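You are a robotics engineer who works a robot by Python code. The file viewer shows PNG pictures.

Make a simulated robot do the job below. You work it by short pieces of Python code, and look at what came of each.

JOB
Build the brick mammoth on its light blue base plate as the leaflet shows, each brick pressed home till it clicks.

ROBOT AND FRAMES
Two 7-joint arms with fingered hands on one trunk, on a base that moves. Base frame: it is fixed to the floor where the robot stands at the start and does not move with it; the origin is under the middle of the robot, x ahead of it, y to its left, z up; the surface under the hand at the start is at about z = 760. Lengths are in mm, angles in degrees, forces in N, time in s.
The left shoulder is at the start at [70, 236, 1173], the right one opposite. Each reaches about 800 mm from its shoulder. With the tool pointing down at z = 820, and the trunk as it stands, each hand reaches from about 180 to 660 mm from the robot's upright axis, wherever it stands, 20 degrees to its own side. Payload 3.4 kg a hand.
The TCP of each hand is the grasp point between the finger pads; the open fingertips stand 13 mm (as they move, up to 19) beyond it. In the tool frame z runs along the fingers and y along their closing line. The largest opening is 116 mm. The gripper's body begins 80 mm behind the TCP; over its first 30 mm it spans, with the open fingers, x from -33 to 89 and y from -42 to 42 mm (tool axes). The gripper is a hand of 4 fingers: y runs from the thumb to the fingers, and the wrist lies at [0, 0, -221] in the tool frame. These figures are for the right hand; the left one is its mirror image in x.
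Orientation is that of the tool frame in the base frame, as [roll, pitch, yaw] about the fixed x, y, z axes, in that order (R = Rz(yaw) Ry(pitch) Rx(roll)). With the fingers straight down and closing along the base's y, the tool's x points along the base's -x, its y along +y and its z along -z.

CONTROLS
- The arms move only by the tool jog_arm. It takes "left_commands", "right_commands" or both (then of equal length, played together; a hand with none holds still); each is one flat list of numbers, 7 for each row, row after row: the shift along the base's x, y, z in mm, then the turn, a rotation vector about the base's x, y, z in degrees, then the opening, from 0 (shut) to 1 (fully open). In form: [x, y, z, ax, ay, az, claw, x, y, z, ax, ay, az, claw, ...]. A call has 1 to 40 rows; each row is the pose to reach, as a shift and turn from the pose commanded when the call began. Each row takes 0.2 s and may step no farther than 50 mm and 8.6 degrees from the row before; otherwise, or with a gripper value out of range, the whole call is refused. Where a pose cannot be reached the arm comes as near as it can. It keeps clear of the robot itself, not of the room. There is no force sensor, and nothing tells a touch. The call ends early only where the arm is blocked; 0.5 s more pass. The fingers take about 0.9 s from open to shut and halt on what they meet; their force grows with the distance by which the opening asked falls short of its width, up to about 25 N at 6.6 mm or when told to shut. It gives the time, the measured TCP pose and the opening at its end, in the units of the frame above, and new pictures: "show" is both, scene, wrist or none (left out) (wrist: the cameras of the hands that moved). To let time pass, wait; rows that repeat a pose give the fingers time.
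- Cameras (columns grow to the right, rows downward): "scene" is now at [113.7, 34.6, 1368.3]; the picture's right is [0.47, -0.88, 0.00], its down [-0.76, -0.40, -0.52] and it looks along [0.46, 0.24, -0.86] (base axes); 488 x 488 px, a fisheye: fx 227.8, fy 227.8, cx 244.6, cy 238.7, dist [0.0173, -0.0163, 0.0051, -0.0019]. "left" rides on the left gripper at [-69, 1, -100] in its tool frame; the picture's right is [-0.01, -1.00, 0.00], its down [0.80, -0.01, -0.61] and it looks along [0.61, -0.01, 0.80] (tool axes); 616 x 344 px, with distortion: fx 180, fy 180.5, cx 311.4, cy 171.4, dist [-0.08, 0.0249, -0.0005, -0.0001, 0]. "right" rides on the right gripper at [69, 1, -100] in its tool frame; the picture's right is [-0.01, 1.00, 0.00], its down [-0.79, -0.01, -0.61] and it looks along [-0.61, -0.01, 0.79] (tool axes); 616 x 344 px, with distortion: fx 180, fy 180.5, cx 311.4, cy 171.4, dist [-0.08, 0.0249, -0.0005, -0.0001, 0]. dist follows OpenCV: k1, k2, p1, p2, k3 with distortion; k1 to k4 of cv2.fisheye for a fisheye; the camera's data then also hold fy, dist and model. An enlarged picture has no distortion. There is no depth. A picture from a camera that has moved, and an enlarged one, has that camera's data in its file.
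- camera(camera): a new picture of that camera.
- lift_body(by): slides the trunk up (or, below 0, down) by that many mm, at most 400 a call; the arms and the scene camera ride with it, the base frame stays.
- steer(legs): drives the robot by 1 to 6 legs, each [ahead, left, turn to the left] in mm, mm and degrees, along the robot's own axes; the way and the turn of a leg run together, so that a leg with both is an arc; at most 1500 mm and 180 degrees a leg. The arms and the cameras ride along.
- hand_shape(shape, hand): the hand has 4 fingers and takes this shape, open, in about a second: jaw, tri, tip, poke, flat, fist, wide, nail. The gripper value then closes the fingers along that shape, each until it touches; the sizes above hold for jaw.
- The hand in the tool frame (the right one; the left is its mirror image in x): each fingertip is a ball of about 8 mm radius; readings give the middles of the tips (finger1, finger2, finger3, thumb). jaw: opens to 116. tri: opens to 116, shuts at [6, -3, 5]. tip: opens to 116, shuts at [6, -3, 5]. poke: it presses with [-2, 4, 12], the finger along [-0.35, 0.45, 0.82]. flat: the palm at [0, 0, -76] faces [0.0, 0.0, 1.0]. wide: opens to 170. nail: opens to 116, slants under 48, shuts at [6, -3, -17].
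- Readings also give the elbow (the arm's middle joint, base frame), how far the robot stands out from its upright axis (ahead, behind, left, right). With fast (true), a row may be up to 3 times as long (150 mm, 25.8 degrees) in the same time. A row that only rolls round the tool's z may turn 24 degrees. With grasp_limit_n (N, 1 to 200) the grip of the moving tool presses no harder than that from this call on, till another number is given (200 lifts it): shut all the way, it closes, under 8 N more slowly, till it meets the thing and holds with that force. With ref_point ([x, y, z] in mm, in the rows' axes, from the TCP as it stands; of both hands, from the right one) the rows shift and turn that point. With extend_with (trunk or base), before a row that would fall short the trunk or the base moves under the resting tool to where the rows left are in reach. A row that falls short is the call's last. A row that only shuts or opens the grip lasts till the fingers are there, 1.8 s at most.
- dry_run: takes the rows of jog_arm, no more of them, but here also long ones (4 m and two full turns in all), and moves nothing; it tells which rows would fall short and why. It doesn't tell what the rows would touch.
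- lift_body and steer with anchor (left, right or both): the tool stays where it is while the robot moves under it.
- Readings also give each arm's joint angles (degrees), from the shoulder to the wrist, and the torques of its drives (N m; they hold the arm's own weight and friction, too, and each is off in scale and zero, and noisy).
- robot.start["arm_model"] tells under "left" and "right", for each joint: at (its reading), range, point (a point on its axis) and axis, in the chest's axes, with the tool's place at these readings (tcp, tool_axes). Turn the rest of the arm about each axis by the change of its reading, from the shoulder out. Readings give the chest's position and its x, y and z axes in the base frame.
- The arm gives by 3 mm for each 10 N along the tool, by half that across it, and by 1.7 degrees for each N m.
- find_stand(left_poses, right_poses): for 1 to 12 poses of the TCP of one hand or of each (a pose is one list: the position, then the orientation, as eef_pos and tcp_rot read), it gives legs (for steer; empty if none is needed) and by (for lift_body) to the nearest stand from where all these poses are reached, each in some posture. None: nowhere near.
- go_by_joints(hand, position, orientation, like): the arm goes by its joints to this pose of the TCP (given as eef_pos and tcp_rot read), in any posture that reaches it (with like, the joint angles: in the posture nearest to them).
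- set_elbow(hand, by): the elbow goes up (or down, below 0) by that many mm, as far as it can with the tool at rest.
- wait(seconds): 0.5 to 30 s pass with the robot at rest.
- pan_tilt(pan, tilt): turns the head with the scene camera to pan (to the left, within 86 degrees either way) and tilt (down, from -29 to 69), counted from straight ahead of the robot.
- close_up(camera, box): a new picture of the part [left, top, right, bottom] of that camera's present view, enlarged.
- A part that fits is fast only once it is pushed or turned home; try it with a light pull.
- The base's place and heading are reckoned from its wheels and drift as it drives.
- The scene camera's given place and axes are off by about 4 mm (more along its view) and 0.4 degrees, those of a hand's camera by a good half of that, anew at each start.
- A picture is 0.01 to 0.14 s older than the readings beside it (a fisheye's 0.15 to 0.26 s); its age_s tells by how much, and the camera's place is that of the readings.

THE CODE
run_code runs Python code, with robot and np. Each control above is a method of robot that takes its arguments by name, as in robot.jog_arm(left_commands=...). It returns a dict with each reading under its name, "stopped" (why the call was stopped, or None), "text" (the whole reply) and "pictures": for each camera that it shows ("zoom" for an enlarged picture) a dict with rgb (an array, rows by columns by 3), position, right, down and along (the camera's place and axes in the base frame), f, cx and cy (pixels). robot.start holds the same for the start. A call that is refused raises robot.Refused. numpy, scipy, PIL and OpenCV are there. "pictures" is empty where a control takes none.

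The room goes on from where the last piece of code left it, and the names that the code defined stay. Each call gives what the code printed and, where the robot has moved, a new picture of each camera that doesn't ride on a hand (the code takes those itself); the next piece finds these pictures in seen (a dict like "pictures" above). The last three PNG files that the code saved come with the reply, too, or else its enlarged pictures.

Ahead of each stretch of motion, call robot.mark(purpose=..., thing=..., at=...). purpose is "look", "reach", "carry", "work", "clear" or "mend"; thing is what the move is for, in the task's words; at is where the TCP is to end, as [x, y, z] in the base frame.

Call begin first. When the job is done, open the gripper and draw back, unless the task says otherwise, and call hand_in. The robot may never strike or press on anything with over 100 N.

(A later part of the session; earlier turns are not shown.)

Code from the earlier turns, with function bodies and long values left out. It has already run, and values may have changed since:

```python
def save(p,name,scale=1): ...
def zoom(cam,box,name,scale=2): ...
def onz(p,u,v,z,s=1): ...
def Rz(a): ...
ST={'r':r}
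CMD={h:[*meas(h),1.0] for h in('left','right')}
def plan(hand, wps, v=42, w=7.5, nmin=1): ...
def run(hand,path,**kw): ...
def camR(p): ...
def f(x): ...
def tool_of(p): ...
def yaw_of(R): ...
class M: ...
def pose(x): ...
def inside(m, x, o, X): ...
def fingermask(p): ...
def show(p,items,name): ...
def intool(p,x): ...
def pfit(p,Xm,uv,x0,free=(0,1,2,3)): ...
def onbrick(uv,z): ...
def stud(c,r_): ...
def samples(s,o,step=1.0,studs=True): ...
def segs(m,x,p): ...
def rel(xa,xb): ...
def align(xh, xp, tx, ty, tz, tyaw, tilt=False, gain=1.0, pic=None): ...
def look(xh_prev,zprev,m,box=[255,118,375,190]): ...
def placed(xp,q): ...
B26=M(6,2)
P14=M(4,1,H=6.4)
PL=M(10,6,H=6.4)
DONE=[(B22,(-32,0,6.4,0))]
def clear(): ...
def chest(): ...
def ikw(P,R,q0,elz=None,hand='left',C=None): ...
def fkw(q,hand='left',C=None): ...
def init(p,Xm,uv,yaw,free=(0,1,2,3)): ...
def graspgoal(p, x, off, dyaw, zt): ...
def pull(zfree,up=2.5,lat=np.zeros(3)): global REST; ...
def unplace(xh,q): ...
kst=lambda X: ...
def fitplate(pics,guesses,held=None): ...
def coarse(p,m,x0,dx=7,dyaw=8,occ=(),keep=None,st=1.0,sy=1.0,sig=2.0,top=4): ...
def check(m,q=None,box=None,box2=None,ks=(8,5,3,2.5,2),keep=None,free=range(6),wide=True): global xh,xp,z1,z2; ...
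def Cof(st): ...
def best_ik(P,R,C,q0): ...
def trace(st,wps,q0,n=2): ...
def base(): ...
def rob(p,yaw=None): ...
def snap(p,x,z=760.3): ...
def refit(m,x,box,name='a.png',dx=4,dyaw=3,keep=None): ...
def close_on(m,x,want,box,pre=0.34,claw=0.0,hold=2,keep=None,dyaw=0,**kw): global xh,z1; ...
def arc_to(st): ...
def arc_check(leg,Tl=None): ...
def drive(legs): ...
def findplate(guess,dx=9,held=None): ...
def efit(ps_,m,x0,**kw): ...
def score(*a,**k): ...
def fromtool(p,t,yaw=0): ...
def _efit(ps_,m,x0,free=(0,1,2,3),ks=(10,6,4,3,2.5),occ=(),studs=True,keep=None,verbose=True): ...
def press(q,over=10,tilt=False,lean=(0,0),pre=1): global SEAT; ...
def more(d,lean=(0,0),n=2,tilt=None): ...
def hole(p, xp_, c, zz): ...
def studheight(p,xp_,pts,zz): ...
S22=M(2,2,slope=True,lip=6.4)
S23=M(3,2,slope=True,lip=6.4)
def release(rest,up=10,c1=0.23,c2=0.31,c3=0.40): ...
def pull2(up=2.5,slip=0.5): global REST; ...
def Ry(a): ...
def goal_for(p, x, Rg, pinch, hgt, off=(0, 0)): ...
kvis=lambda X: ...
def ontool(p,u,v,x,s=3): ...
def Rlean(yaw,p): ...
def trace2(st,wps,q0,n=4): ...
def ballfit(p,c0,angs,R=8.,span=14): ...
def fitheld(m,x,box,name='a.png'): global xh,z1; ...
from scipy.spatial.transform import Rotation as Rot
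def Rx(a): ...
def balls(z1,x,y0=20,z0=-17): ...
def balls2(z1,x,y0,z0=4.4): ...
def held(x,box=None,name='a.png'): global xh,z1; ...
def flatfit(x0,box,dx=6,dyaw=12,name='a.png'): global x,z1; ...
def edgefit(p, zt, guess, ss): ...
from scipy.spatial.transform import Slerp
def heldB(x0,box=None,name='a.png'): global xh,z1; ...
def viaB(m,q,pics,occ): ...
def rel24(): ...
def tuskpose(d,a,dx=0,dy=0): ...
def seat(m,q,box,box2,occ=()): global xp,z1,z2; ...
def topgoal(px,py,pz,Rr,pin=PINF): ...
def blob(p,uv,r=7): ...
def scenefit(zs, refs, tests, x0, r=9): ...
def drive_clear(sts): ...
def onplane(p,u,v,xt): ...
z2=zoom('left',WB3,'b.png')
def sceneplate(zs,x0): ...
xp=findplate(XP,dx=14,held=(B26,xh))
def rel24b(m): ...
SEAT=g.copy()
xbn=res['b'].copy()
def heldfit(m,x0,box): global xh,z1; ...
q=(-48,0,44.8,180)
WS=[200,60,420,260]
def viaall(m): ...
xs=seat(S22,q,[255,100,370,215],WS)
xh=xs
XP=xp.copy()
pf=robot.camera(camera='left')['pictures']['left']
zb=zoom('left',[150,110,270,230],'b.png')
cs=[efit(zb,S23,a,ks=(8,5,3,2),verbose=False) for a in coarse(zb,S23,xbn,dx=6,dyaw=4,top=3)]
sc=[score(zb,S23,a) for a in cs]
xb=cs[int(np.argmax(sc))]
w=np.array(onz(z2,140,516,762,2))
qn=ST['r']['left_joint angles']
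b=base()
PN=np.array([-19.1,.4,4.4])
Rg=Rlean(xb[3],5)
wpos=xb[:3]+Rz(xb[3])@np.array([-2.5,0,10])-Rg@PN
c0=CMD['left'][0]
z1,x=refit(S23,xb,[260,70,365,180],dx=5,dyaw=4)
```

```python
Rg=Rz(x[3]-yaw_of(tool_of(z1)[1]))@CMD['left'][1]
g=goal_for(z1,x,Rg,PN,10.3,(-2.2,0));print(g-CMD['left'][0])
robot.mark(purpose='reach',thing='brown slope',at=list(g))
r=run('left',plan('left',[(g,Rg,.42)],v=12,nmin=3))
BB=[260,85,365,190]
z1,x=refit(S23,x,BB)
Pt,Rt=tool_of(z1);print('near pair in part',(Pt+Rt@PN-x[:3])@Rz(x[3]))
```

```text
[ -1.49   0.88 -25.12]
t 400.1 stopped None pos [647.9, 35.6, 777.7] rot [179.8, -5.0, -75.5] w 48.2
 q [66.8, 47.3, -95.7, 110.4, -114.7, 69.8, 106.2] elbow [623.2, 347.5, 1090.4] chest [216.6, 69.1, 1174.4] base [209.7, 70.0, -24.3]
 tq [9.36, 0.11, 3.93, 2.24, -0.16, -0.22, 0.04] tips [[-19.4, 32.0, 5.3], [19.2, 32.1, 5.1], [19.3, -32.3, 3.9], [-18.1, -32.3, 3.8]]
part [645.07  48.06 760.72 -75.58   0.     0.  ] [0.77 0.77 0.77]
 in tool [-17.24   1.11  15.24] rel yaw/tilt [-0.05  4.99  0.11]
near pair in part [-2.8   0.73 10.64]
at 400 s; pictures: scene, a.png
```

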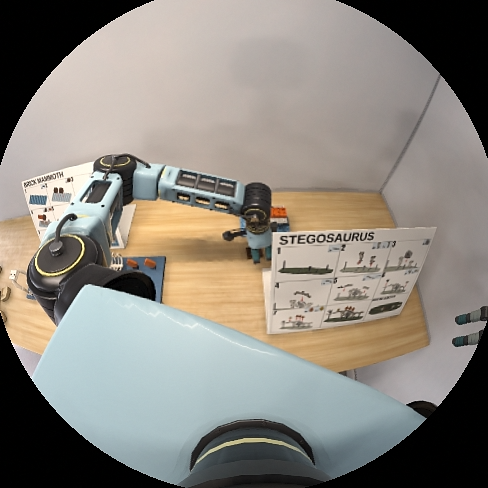

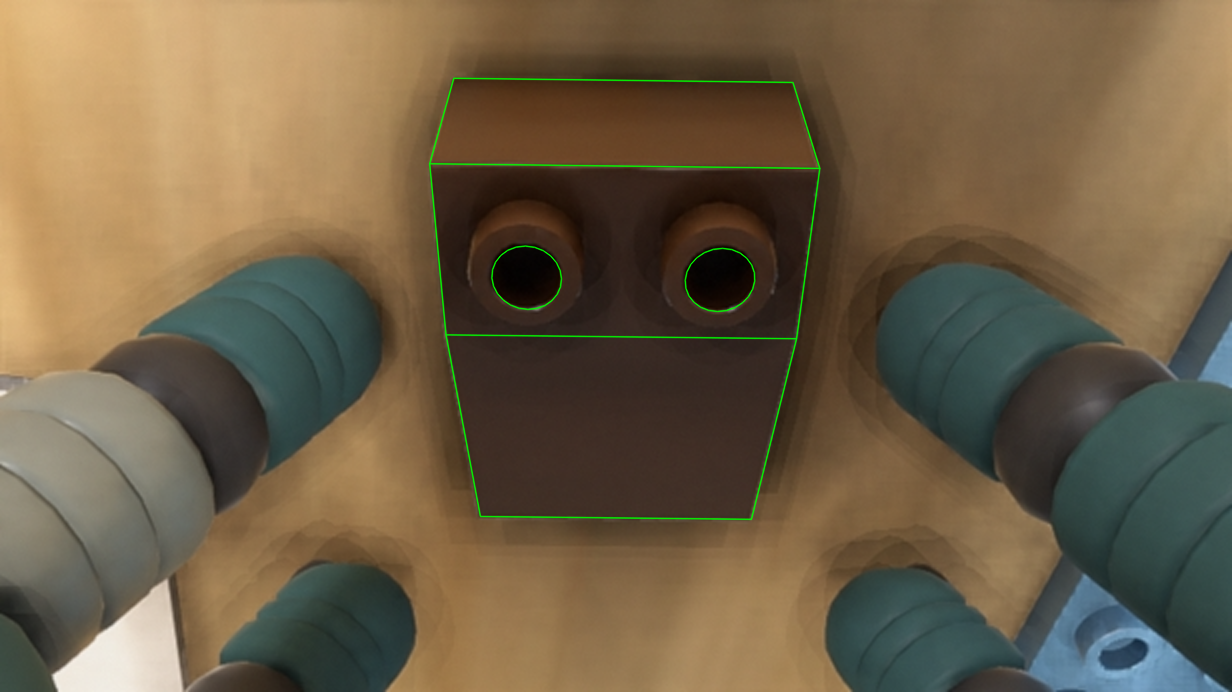

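```python
g=g+Rz(x[3])@np.array([.4,-.5,-.5])
r=run('left',[(g,Rg,.35)]+[(g,Rg,0.)]*4)
heldfit(S23,x,BB)
```

```text
t 402.1 stopped None pos [646.8, 33.7, 777.8] rot [179.8, -5.0, -75.5] w 21.8
 q [66.6, 47.0, -95.8, 110.1, -114.9, 69.7, 106.3] elbow [622.3, 343.2, 1086.1] chest [216.5, 69.1, 1174.4] base [209.7, 70.0, -24.3]
 tq [9.74, 0.49, 4.34, 2.26, -0.09, -0.12, -0.03] tips [[-19.5, 23.8, 4.9], [19.0, 7.3, 5.0], [18.1, -5.9, 5.7], [-18.0, -27.0, 4.8]]
part [645.1   49.85 760.23 -75.59  -0.21  -0.01] [0.76 0.75 0.75 0.76 0.75 0.76]
 in tool [-17.85  -0.98  13.19] rel yaw/tilt [-0.04  4.92  0.16]
at 402 s; pictures: scene, a.png
```

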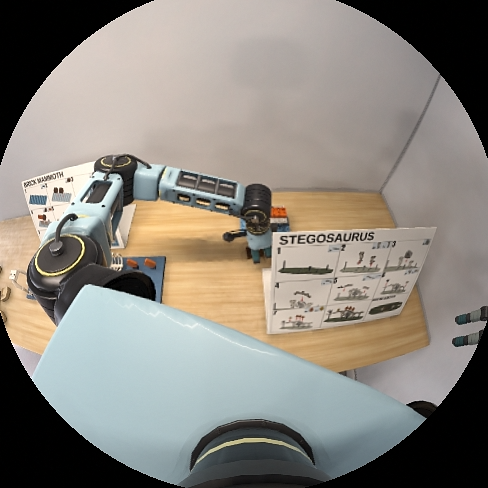

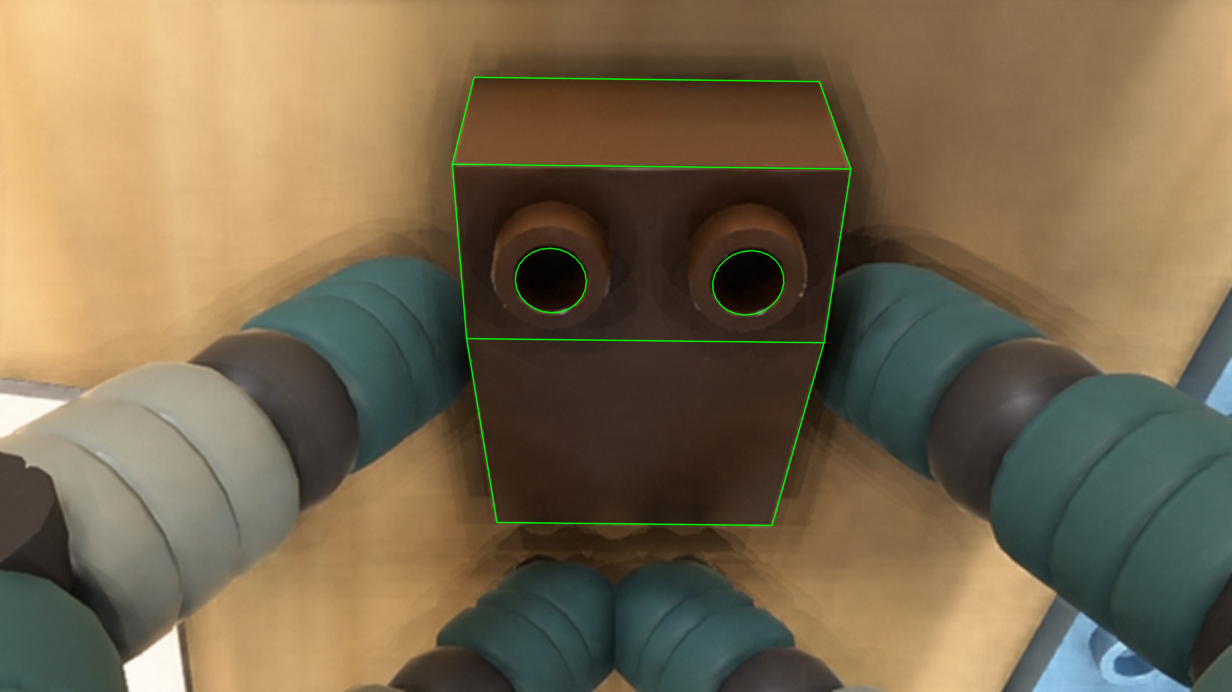

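```python
r=run('left',[(g,Rg,0.)]*2)
heldfit(S23,xh,BB)
```

```text
t 402.9 stopped None pos [646.8, 33.7, 777.8] rot [179.8, -5.0, -75.5] w 18.8
 q [66.6, 47.0, -95.8, 110.1, -114.9, 69.7, 106.3] elbow [621.6, 345.9, 1088.8] chest [216.5, 69.1, 1174.4] base [209.7, 70.0, -24.3]
 tq [9.74, 0.65, 4.21, 2.39, -0.09, -0.13, -0.01] tips [[-19.3, 19.8, 3.9], [18.8, 6.2, 4.1], [18.6, -4.3, 4.9], [-18.0, -20.5, 3.2]]
part [644.77  49.56 761.15 -75.74   1.48  -0.68] [0.69 0.69 0.69 0.69 0.69 0.69]
 in tool [-17.58  -0.59  12.3 ] rel yaw/tilt [-0.32  4.24  1.85]
at 403 s; pictures: scene, a.png
```

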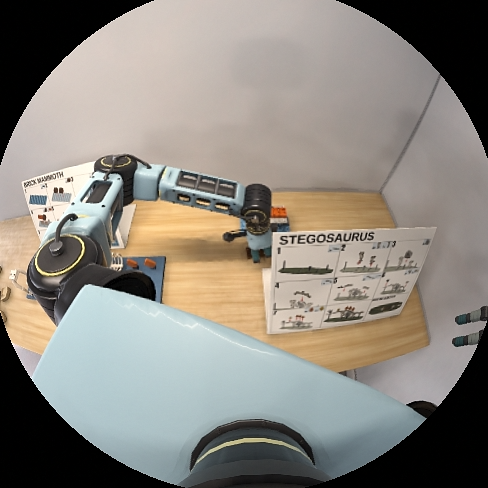

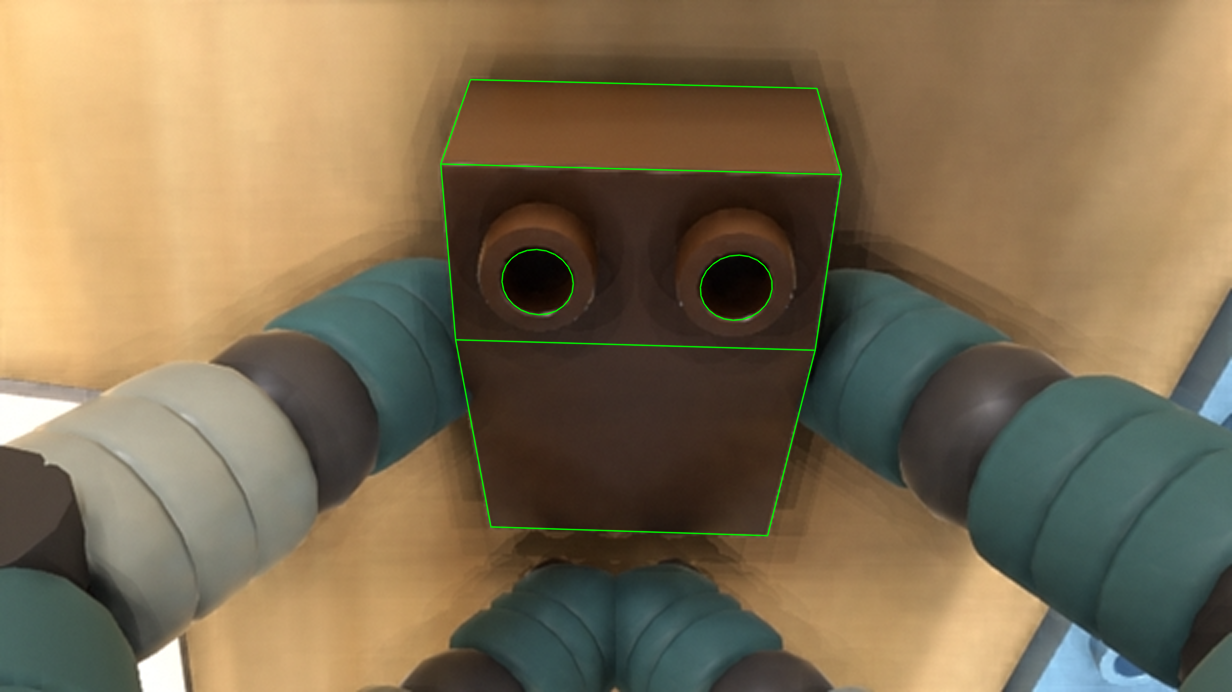

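```python
q=(40,0,64.0,0)
g,Rg=align(xh,xp,40.2,0,75,0,tilt=.7)
robot.mark(purpose='carry',thing='brown slope',at=list(g))
c0,Rc,_=CMD['left'];Rp=pose(xp)[1];sl=Slerp([0,1],Rot.from_matrix([Rc,Rg]))
p1=[(c0+[0,0,5],Rc,0.)]
CM=list(CMD['left']);CMD['left']=list(p1[-1])
p2=plan('left',[(c0+[6,-2,42],sl([.1]).as_matrix()[0],0.),(g+Rp@[-28,-68,8],sl([.5]).as_matrix()[0],0.),(g+Rp@[-4,-12,10],Rg,0.),(g,Rg,0.)],v=26,w=6)
CMD['left']=CM
r=run('left',p1+p2)
WH=[195,0,430,215]
check(S23,q,box=BB,box2=WH)
def via26(m):
    oc=[(m,xh)];a=efit([z1,z2],B26,placed(xp,(16,0,44.8,0)),free=(0,1,3),ks=(5,3,2.5,2),occ=oc,verbose=False);print('2x6 offset',*rel(a,xp),'%.2f'%score(z2,B26,a,oc))
via26(S23)
```

```text
shift [115.73 -68.49  73.31] turn [ 0.6   1.32 -7.99]
t 405.5 stopped None pos [763.6, -34.1, 847.1] rot [178.4, -3.8, -83.3] w 18.8
 q [75.5, 29.8, -87.0, 76.6, -99.0, 79.6, 77.7] elbow [645.4, 258.3, 1113.8] chest [217.0, 68.6, 1174.4] base [209.7, 70.0, -24.3]
 tq [13.1, 0.22, 4.79, 1.76, -0.08, -0.14, 0.02] tips [[-19.3, 19.8, 3.9], [18.8, 6.2, 4.1], [18.6, -4.3, 4.9], [-18.0, -20.5, 3.2]]
plate [757.17  22.07 759.59 -84.02  -5.25   4.12] score 0.94
part [764.33 -18.93 834.24 -83.93   0.21   0.14] score [0.82 0.82 0.  ]
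 in tool [-17.58  -0.6   12.19] rel yaw/tilt [-0.6   3.95  1.81]
REL [36.04 -4.25 77.38] [ 0.11 -3.98  5.47]
2x6 offset [15.48 -0.11 44.75] [ 1.1  -0.1  -0.08] 0.50
at 405 s; pictures: scene, a.png, b.png
```

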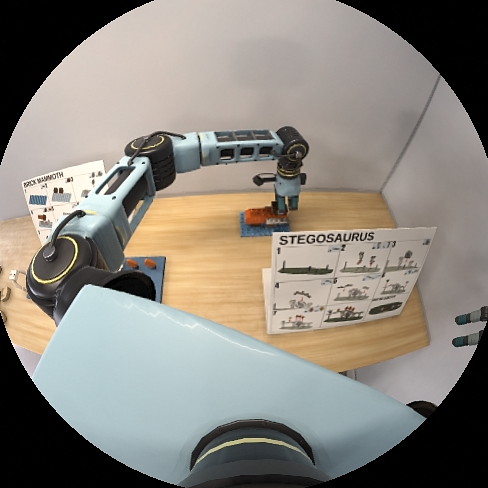

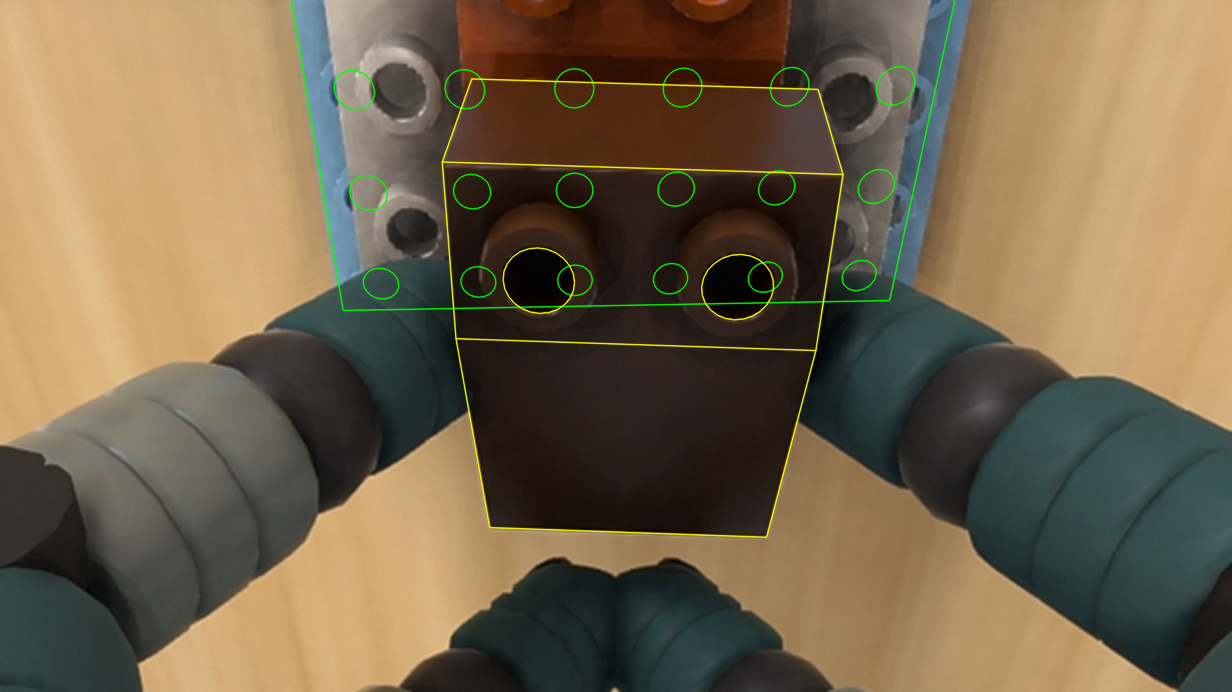

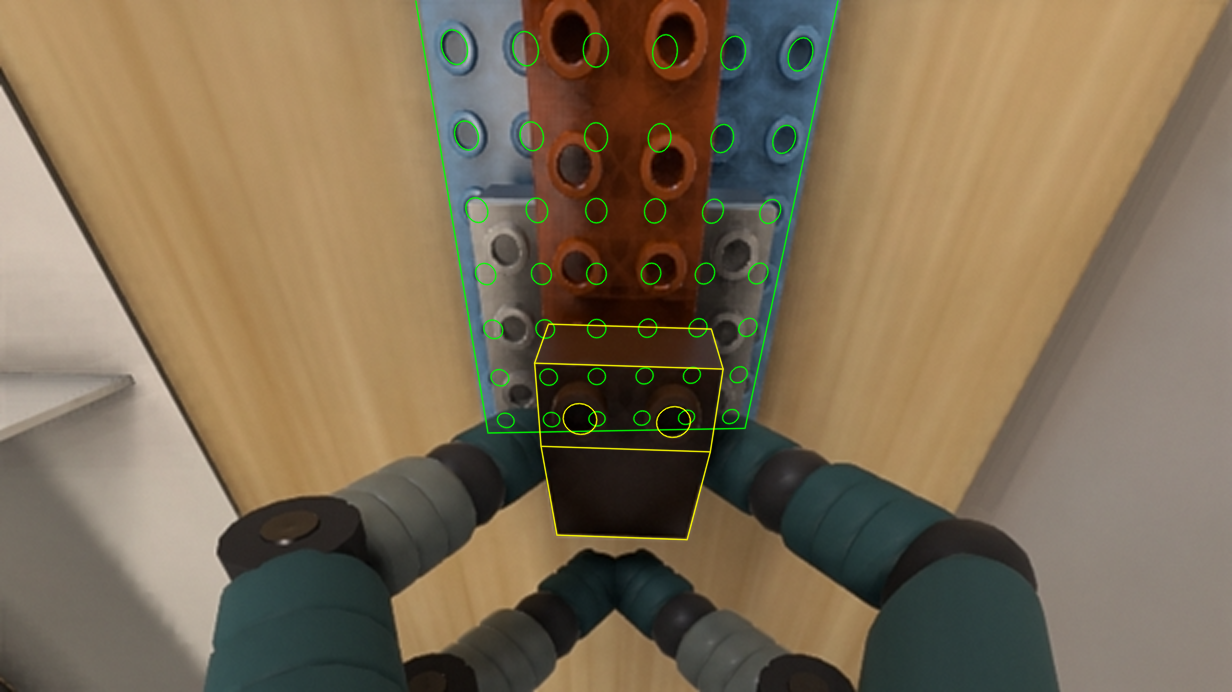

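```python
def check26(x0):
    global z1,z2,xh,xp
    zo=z1;z1,xg=look(xh,zo,S23,BB);z2=zoom('left',[240,0,385,110],'b.png')
    c=[efit(z1,S23,g_,free=range(6),ks=k,verbose=False) for g_,k in((xg,(8,5,3,2.5,2)),(xg,(20,12,8,5,3,2.5,2)))]
    sc=[score(z1,S23,a) for a in c];xh=c[int(np.argmax(sc))];print('part',xh,np.round(sc,2));intool(z1,xh)
    q26=(16,0,44.8,0);g0=placed(x0,q26);g0[4:]=0;oc=[(S23,xh)]
    c=[efit([z1,z2],B26,a,free=(0,1,2,3),ks=(12,8,5,3,2.5,2),occ=oc,verbose=False) for a in [g0]+coarse(z2,B26,g0,dx=3,dyaw=2,st=.7,sig=3,top=2,occ=oc)]
    sc=[score(z2,B26,a,oc) for a in c];a=c[int(np.argmax(sc))];xp=unplace(a,q26);print('plate via 2x6',xp,np.round(sc,2))
    for q_ in [(32,24,44.8,180),(32,-24,44.8,180)]:
        o2=oc+[(B26,a)];t=efit([z1,z2],P14,placed(xp,q_),free=(0,1),ks=(5,3,2.5,2),occ=o2,verbose=False);print(' tusk',rel(t,xp)[0])
    show(z1,[(S23,xh),(B26,a)],'a.png');show(z2,[(S23,xh),(B26,a),(PL,xp)],'b.png');print('REL',*rel(xh,xp))
check26(XP)
```

```text
part [764.33 -18.93 834.22 -83.92   0.22   0.15] [0.82 0.82]
 in tool [-17.57  -0.61  12.2 ] rel yaw/tilt [-0.58  3.97  1.82]
plate via 2x6 [757.72  21.26 761.78 -83.59   0.     0.  ] [1. 1. 1.]
 tusk [31.99 23.93 44.8 ]
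 tusk [ 31.95 -23.89  44.8 ]
REL [40.68  2.09 72.44] [-0.32  0.15  0.22]
at 405 s; pictures: a.png, b.png
```

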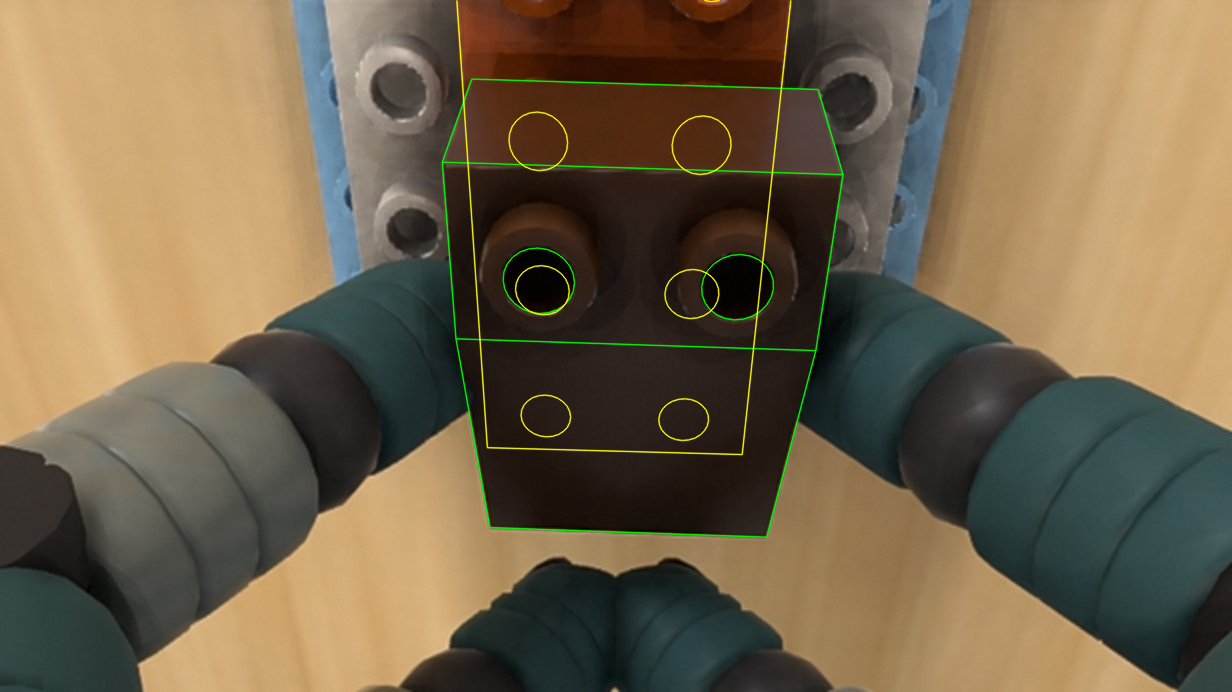

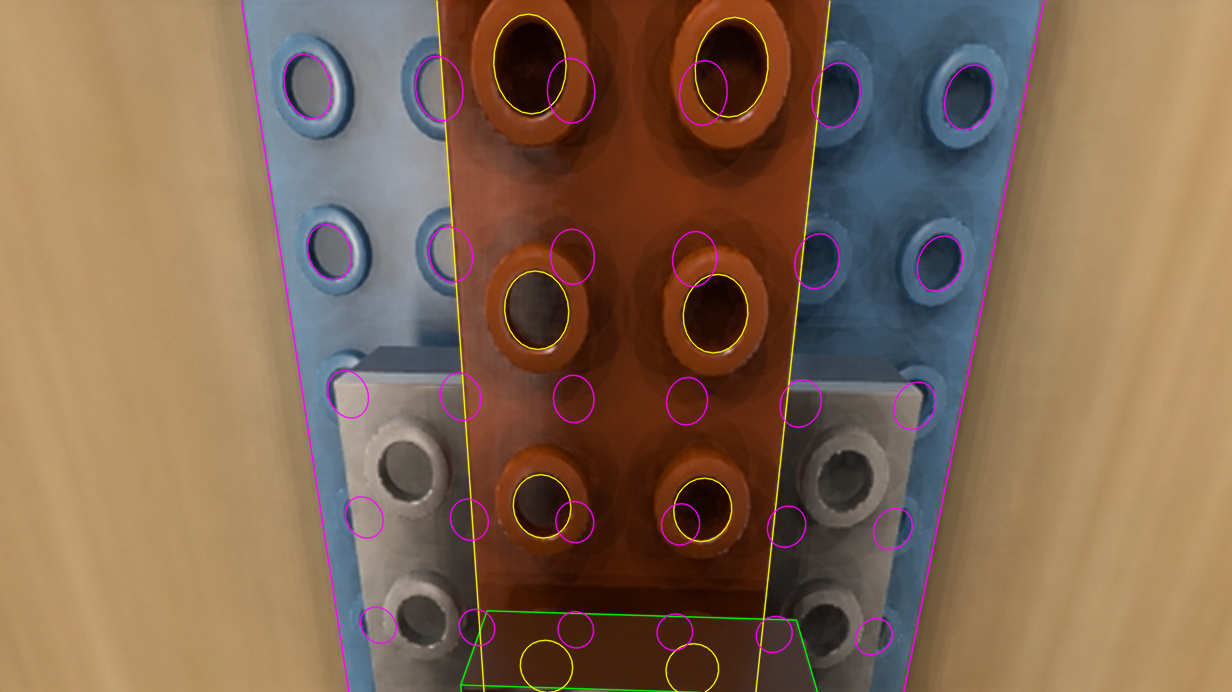

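```python
g,Rg=align(xh,xp,40.0,0,70.4,0)
robot.mark(purpose='carry',thing='brown slope',at=list(g))
r=run('left',plan('left',[(g,Rg,0.)],nmin=2))
check26(xp)
```

```text
shift [-2.05  0.45 -2.04] turn [0.   0.   0.32]
t 406.2 stopped None pos [761.5, -33.8, 846.8] rot [178.5, -3.8, -83.3] w 18.8
 q [75.4, 30.0, -87.1, 77.2, -99.2, 79.4, 78.2] elbow [643.0, 258.5, 1113.8] chest [216.9, 68.7, 1174.4] base [209.7, 70.0, -24.3]
 tq [12.83, -0.45, 4.71, 1.61, -0.08, -0.18, 0.02] tips [[-19.3, 19.8, 3.9], [18.8, 6.2, 4.1], [18.6, -4.3, 4.9], [-18.0, -20.5, 3.2]]
part [761.49 -20.03 832.77 -83.84   0.37   0.1 ] [0.84 0.84]
 in tool [-17.53  -0.61  12.26] rel yaw/tilt [-0.59  3.91  1.83]
plate via 2x6 [756.61  20.28 761.31 -83.54   0.     0.  ] [1. 1. 1.]
 tusk [31.94 23.9  44.8 ]
 tusk [ 31.93 -23.88  44.8 ]
REL [40.61  0.31 71.45] [-0.3   0.1   0.37]
at 406 s; pictures: scene, a.png, b.png
```

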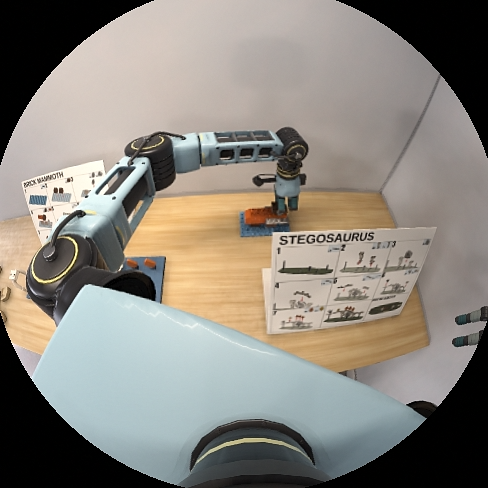

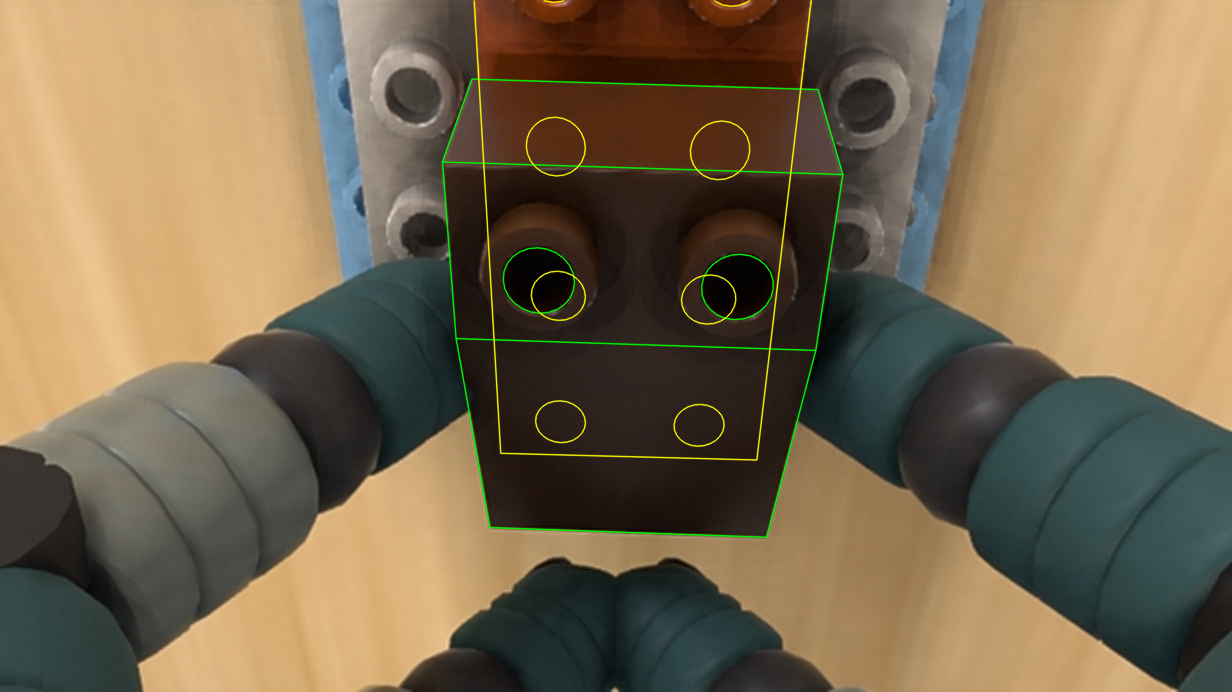

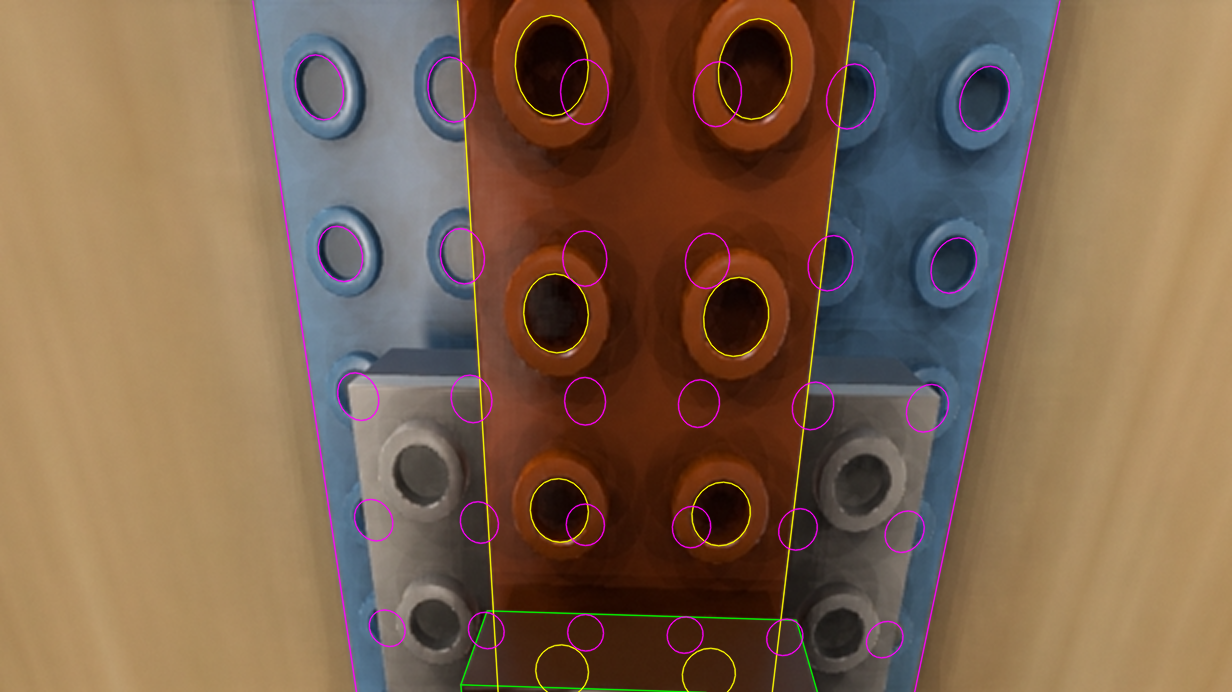

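```python
robot.mark(purpose='work',thing='brown slope',at=list(CMD['left'][0]-[0,0,7.4]))
press((40.05,0,64.0,0),over=14,pre=1)
check26(xp)
```

```text
shift [-0.28  0.53 -7.45] turn [0.  0.  0.3]
t 408.1 stopped None pos [760.3, -33.7, 840.0] rot [179.0, -3.2, -82.9] w 21.4
 q [74.7, 28.9, -87.5, 75.4, -99.9, 78.8, 78.1] elbow [641.9, 257.6, 1106.1] chest [211.4, 69.6, 1174.0] base [209.7, 70.0, -24.3]
 tq [-0.27, -0.21, -4.09, -0.12, 0.1, -0.26, 0.07] tips [[-19.2, 19.2, 3.0], [18.8, 6.2, 4.1], [18.6, -4.3, 4.9], [-19.0, -21.1, 2.3]]
cmd [760.2  -33.2  826.24] seat [760.2  -33.2  840.24]
part [760.34 -19.34 828.57 -83.34   0.25  -0.09] [0.83 0.83]
 in tool [-17.7   -0.69   9.2 ] rel yaw/tilt [-0.44  3.2   1.36]
plate via 2x6 [756.66  20.38 761.13 -83.7    0.     0.  ] [1. 1. 1.]
 tusk [31.8  24.04 44.8 ]
 tusk [ 31.91 -23.91  44.8 ]
REL [39.88 -0.7  67.43] [ 0.36 -0.09  0.25]
at 408 s; pictures: scene, a.png, b.png
```

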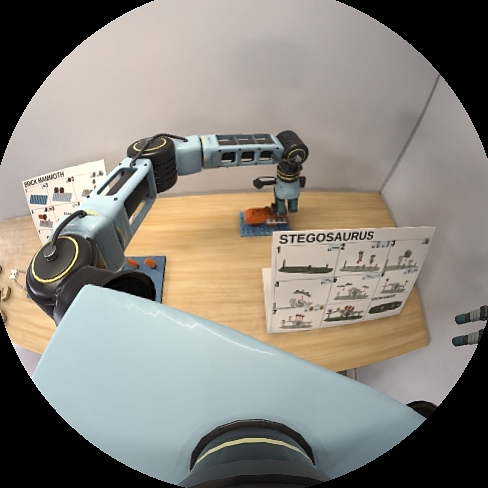

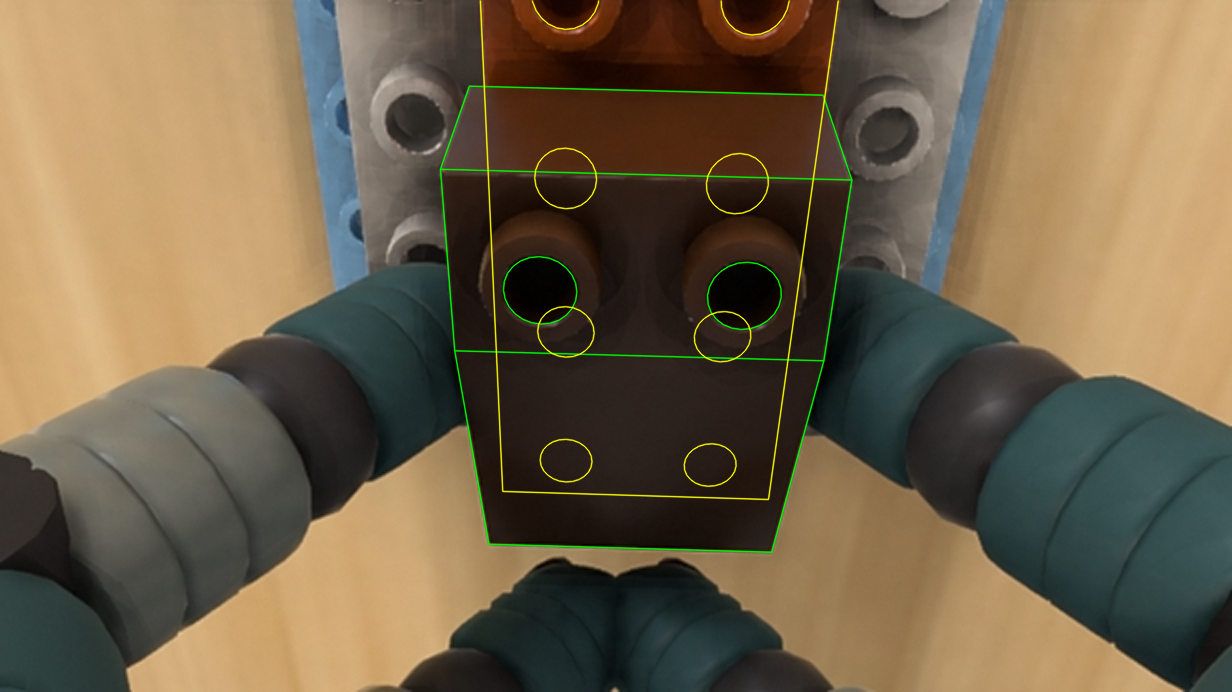

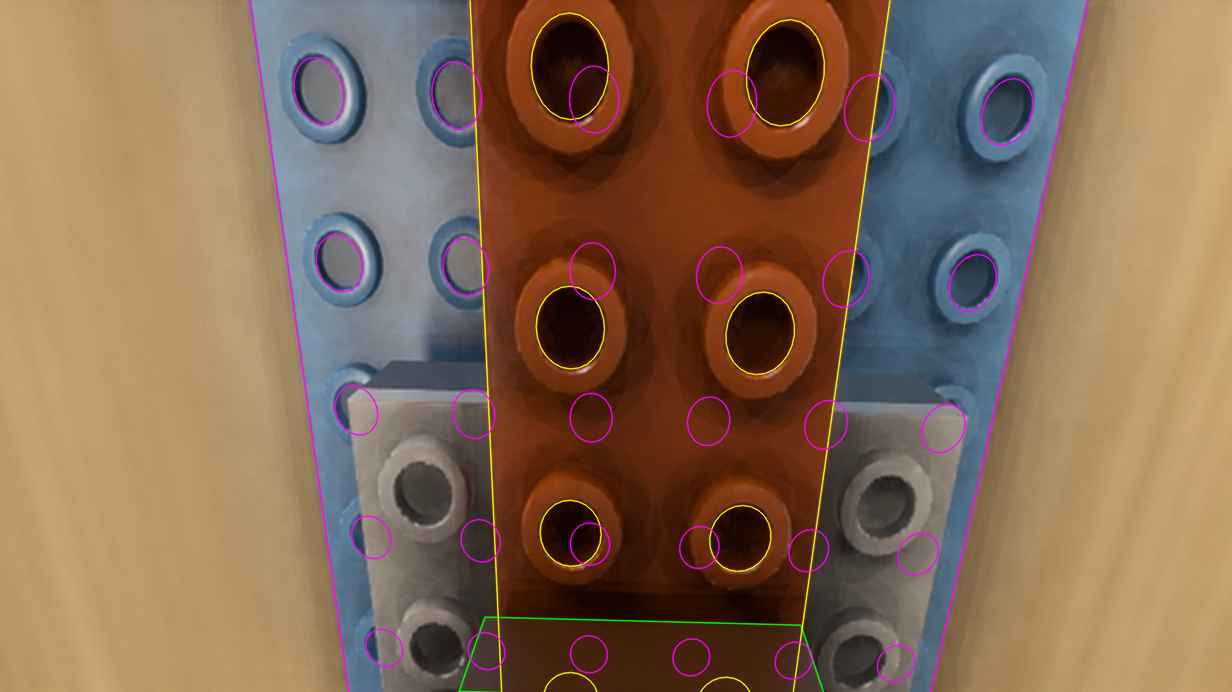

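```python
Rp=pose(xp)[1];Rg=Rz(-.3)@CMD['left'][1]
g1=SEAT+Rp@np.array([.1,.65,0])+[0,0,4.2]
robot.mark(purpose='mend',thing='brown slope',at=list(g1))
r=run('left',[(SEAT+[0,0,-6],CMD['left'][1],0.),(SEAT+[0,0,2],CMD['left'][1],0.),(g1,Rg,0.)])
check26(xp)
```

```text
t 409.2 stopped None pos [761.3, -33.2, 844.2] rot [178.6, -3.8, -82.9] w 21.4
 q [75.0, 30.1, -87.1, 77.4, -99.5, 79.2, 78.6] elbow [642.2, 262.6, 1105.4] chest [216.5, 70.9, 1173.5] base [209.7, 70.0, -24.3]
 tq [13.17, 0.24, 4.76, 1.28, -0.04, -0.22, -0.03] tips [[-18.6, 19.7, 2.7], [18.8, 6.2, 4.1], [18.6, -4.3, 4.9], [-19.0, -21.1, 2.3]]
part [762.34 -16.99 830.61 -81.93  -0.08   1.85] [0.81 0.81]
 in tool [-18.37  -0.73  10.63] rel yaw/tilt [1.02 5.65 1.26]
plate via 2x6 [758.54  21.65 760.54 -83.48   0.     0.  ] [1. 1. 1.]
 tusk [31.85 23.96 44.8 ]
 tusk [ 31.9  -23.92  44.8 ]
REL [38.81 -0.61 70.07] [ 1.56  1.84 -0.13]
at 409 s; pictures: scene, a.png, b.png
```

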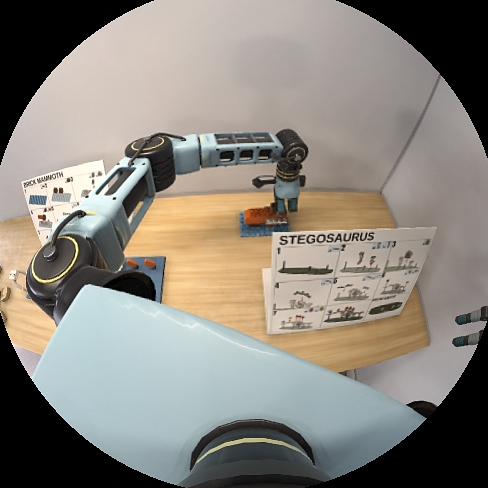

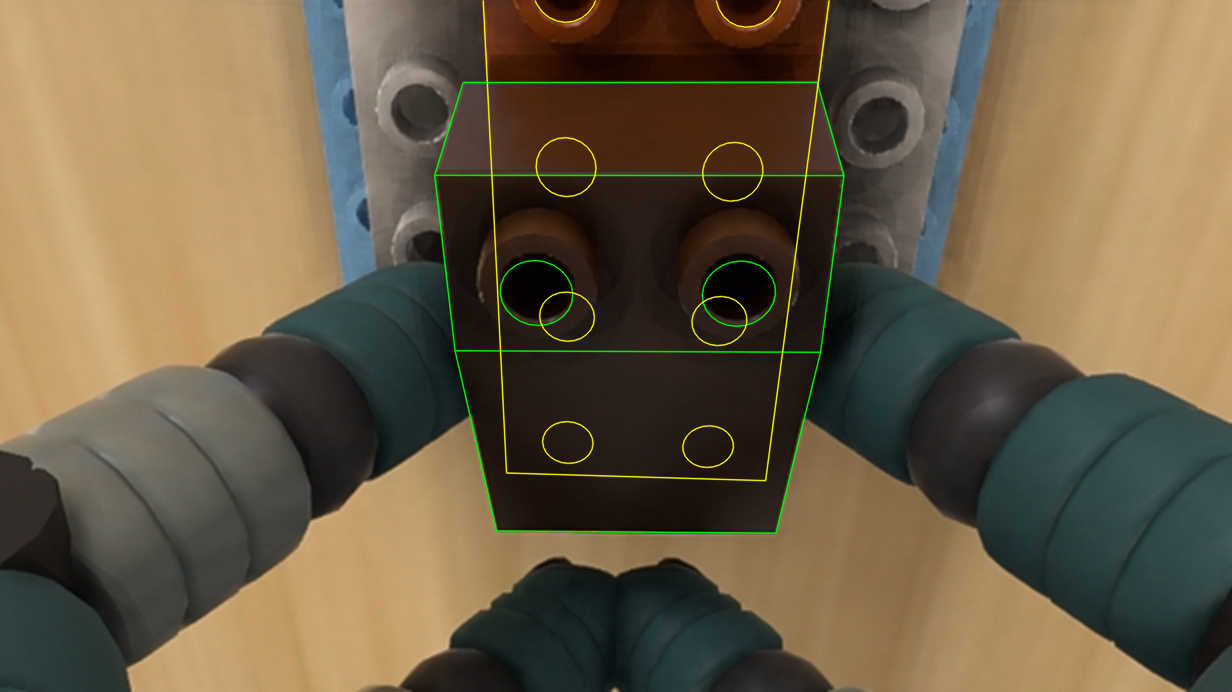

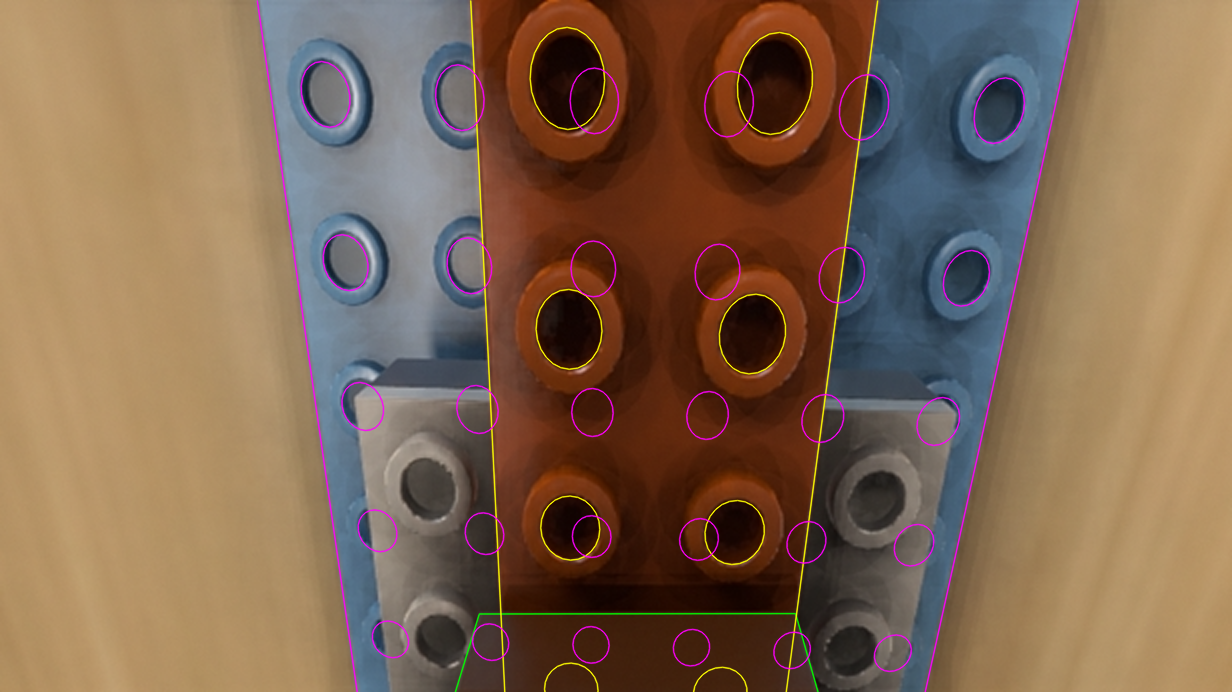

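```python
g,Rg=align(xh,xp,40.05,0.05,69.4,0,tilt=True)
r=run('left',[(g,Rg,0.)])
check26(xp)
```

```text
shift [ 0.25 -0.81 -0.11] turn [-1.82 -0.32 -1.56]
t 409.8 stopped None pos [761.4, -35.0, 846.5] rot [178.4, -5.7, -84.3] w 21.4
 q [74.6, 31.3, -86.5, 78.6, -99.3, 77.6, 77.0] elbow [644.8, 264.1, 1107.2] chest [216.6, 71.1, 1173.6] base [209.7, 70.0, -24.3]
 tq [12.75, 0.12, 4.96, 1.58, 0.05, -0.22, -0.02] tips [[-18.6, 19.7, 2.7], [18.8, 6.2, 4.1], [18.6, -4.3, 4.9], [-19.0, -21.1, 2.3]]
part [761.82 -20.15 831.64 -83.44  -0.33  -0.  ] [0.84 0.84]
 in tool [-18.35  -0.73  10.68] rel yaw/tilt [1.03 5.64 1.21]
plate via 2x6 [757.67  20.49 761.45 -83.55   0.     0.  ] [1. 1. 1.]
 tusk [31.85 23.91 44.8 ]
 tusk [ 31.92 -23.9   44.8 ]
REL [40.86 -0.45 70.19] [ 0.12 -0.   -0.33]
at 410 s; pictures: scene, a.png, b.png
```

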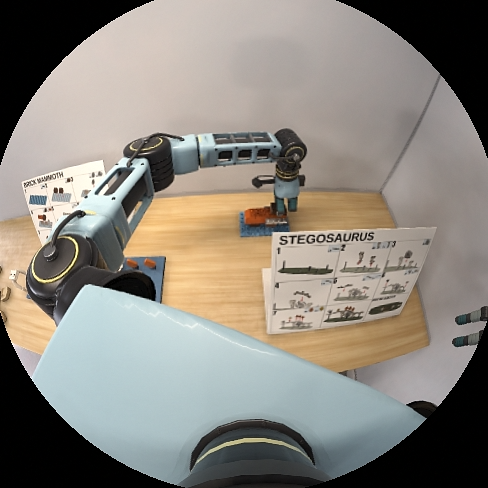

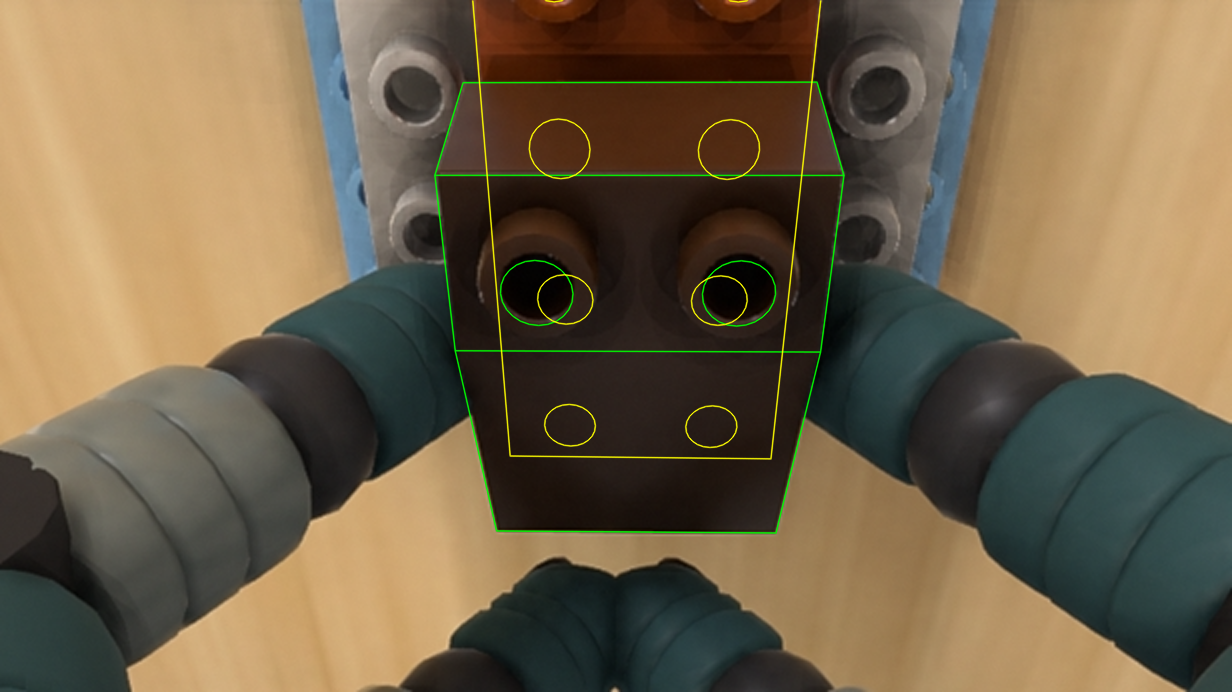

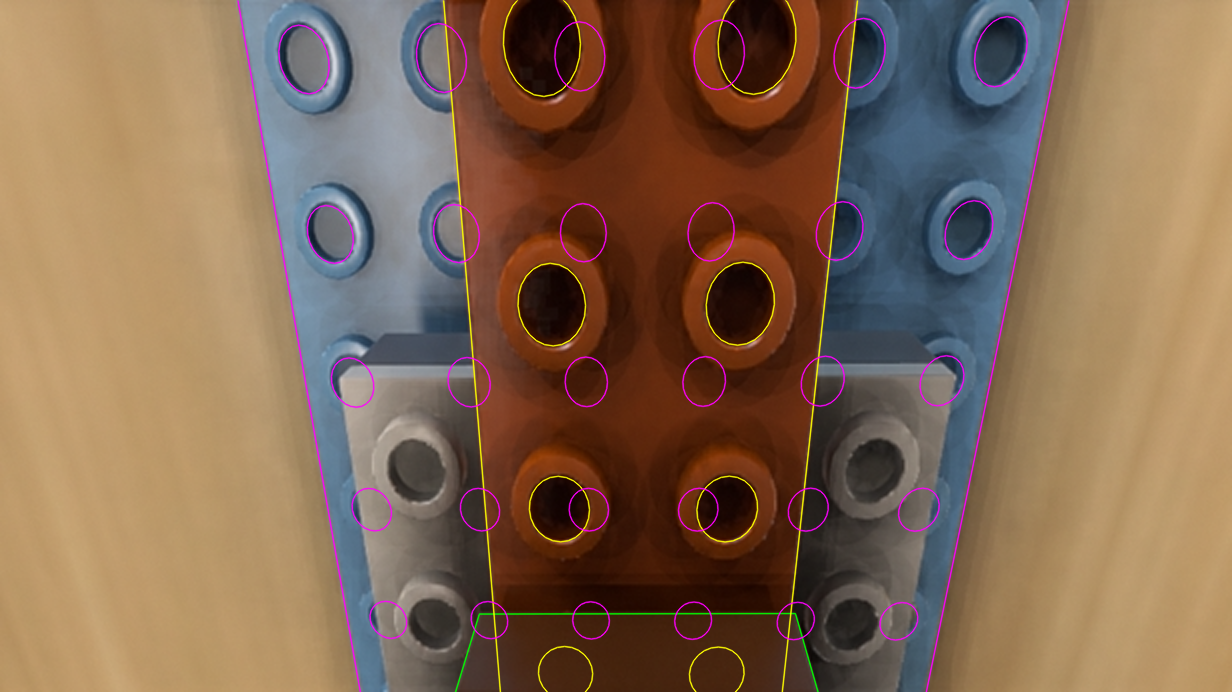

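```python
g,Rg=align(xh,xp,40.1,0.05,68.4,0)
r=run('left',[(g,Rg,0.)])
check26(xp)
```

```text
shift [ 0.37  0.81 -1.79] turn [ 0.    0.   -0.12]
t 410.6 stopped None pos [761.4, -33.3, 841.9] rot [178.4, -5.8, -84.3] w 21.4
 q [74.3, 31.5, -86.6, 78.5, -99.3, 77.3, 76.7] elbow [639.6, 268.8, 1106.0] chest [216.7, 70.9, 1173.6] base [209.7, 70.0, -24.3]
 tq [13.19, -0.49, 5.01, 1.18, -0.01, -0.06, -0.04] tips [[-18.6, 19.7, 2.7], [18.8, 6.2, 4.1], [18.6, -4.3, 4.9], [-19.0, -21.1, 2.3]]
part [762.27 -17.59 828.55 -83.4   -0.55  -0.3 ] [0.86 0.86]
 in tool [-18.28  -0.75  10.87] rel yaw/tilt [0.98 5.35 1.14]
plate via 2x6 [757.29  21.69 761.23 -83.38   0.     0.  ] [1. 1. 1.]
 tusk [31.72 23.89 44.8 ]
 tusk [ 31.86 -23.91  44.8 ]
REL [39.58  0.42 67.32] [-0.02 -0.3  -0.55]
at 411 s; pictures: scene, a.png, b.png
```

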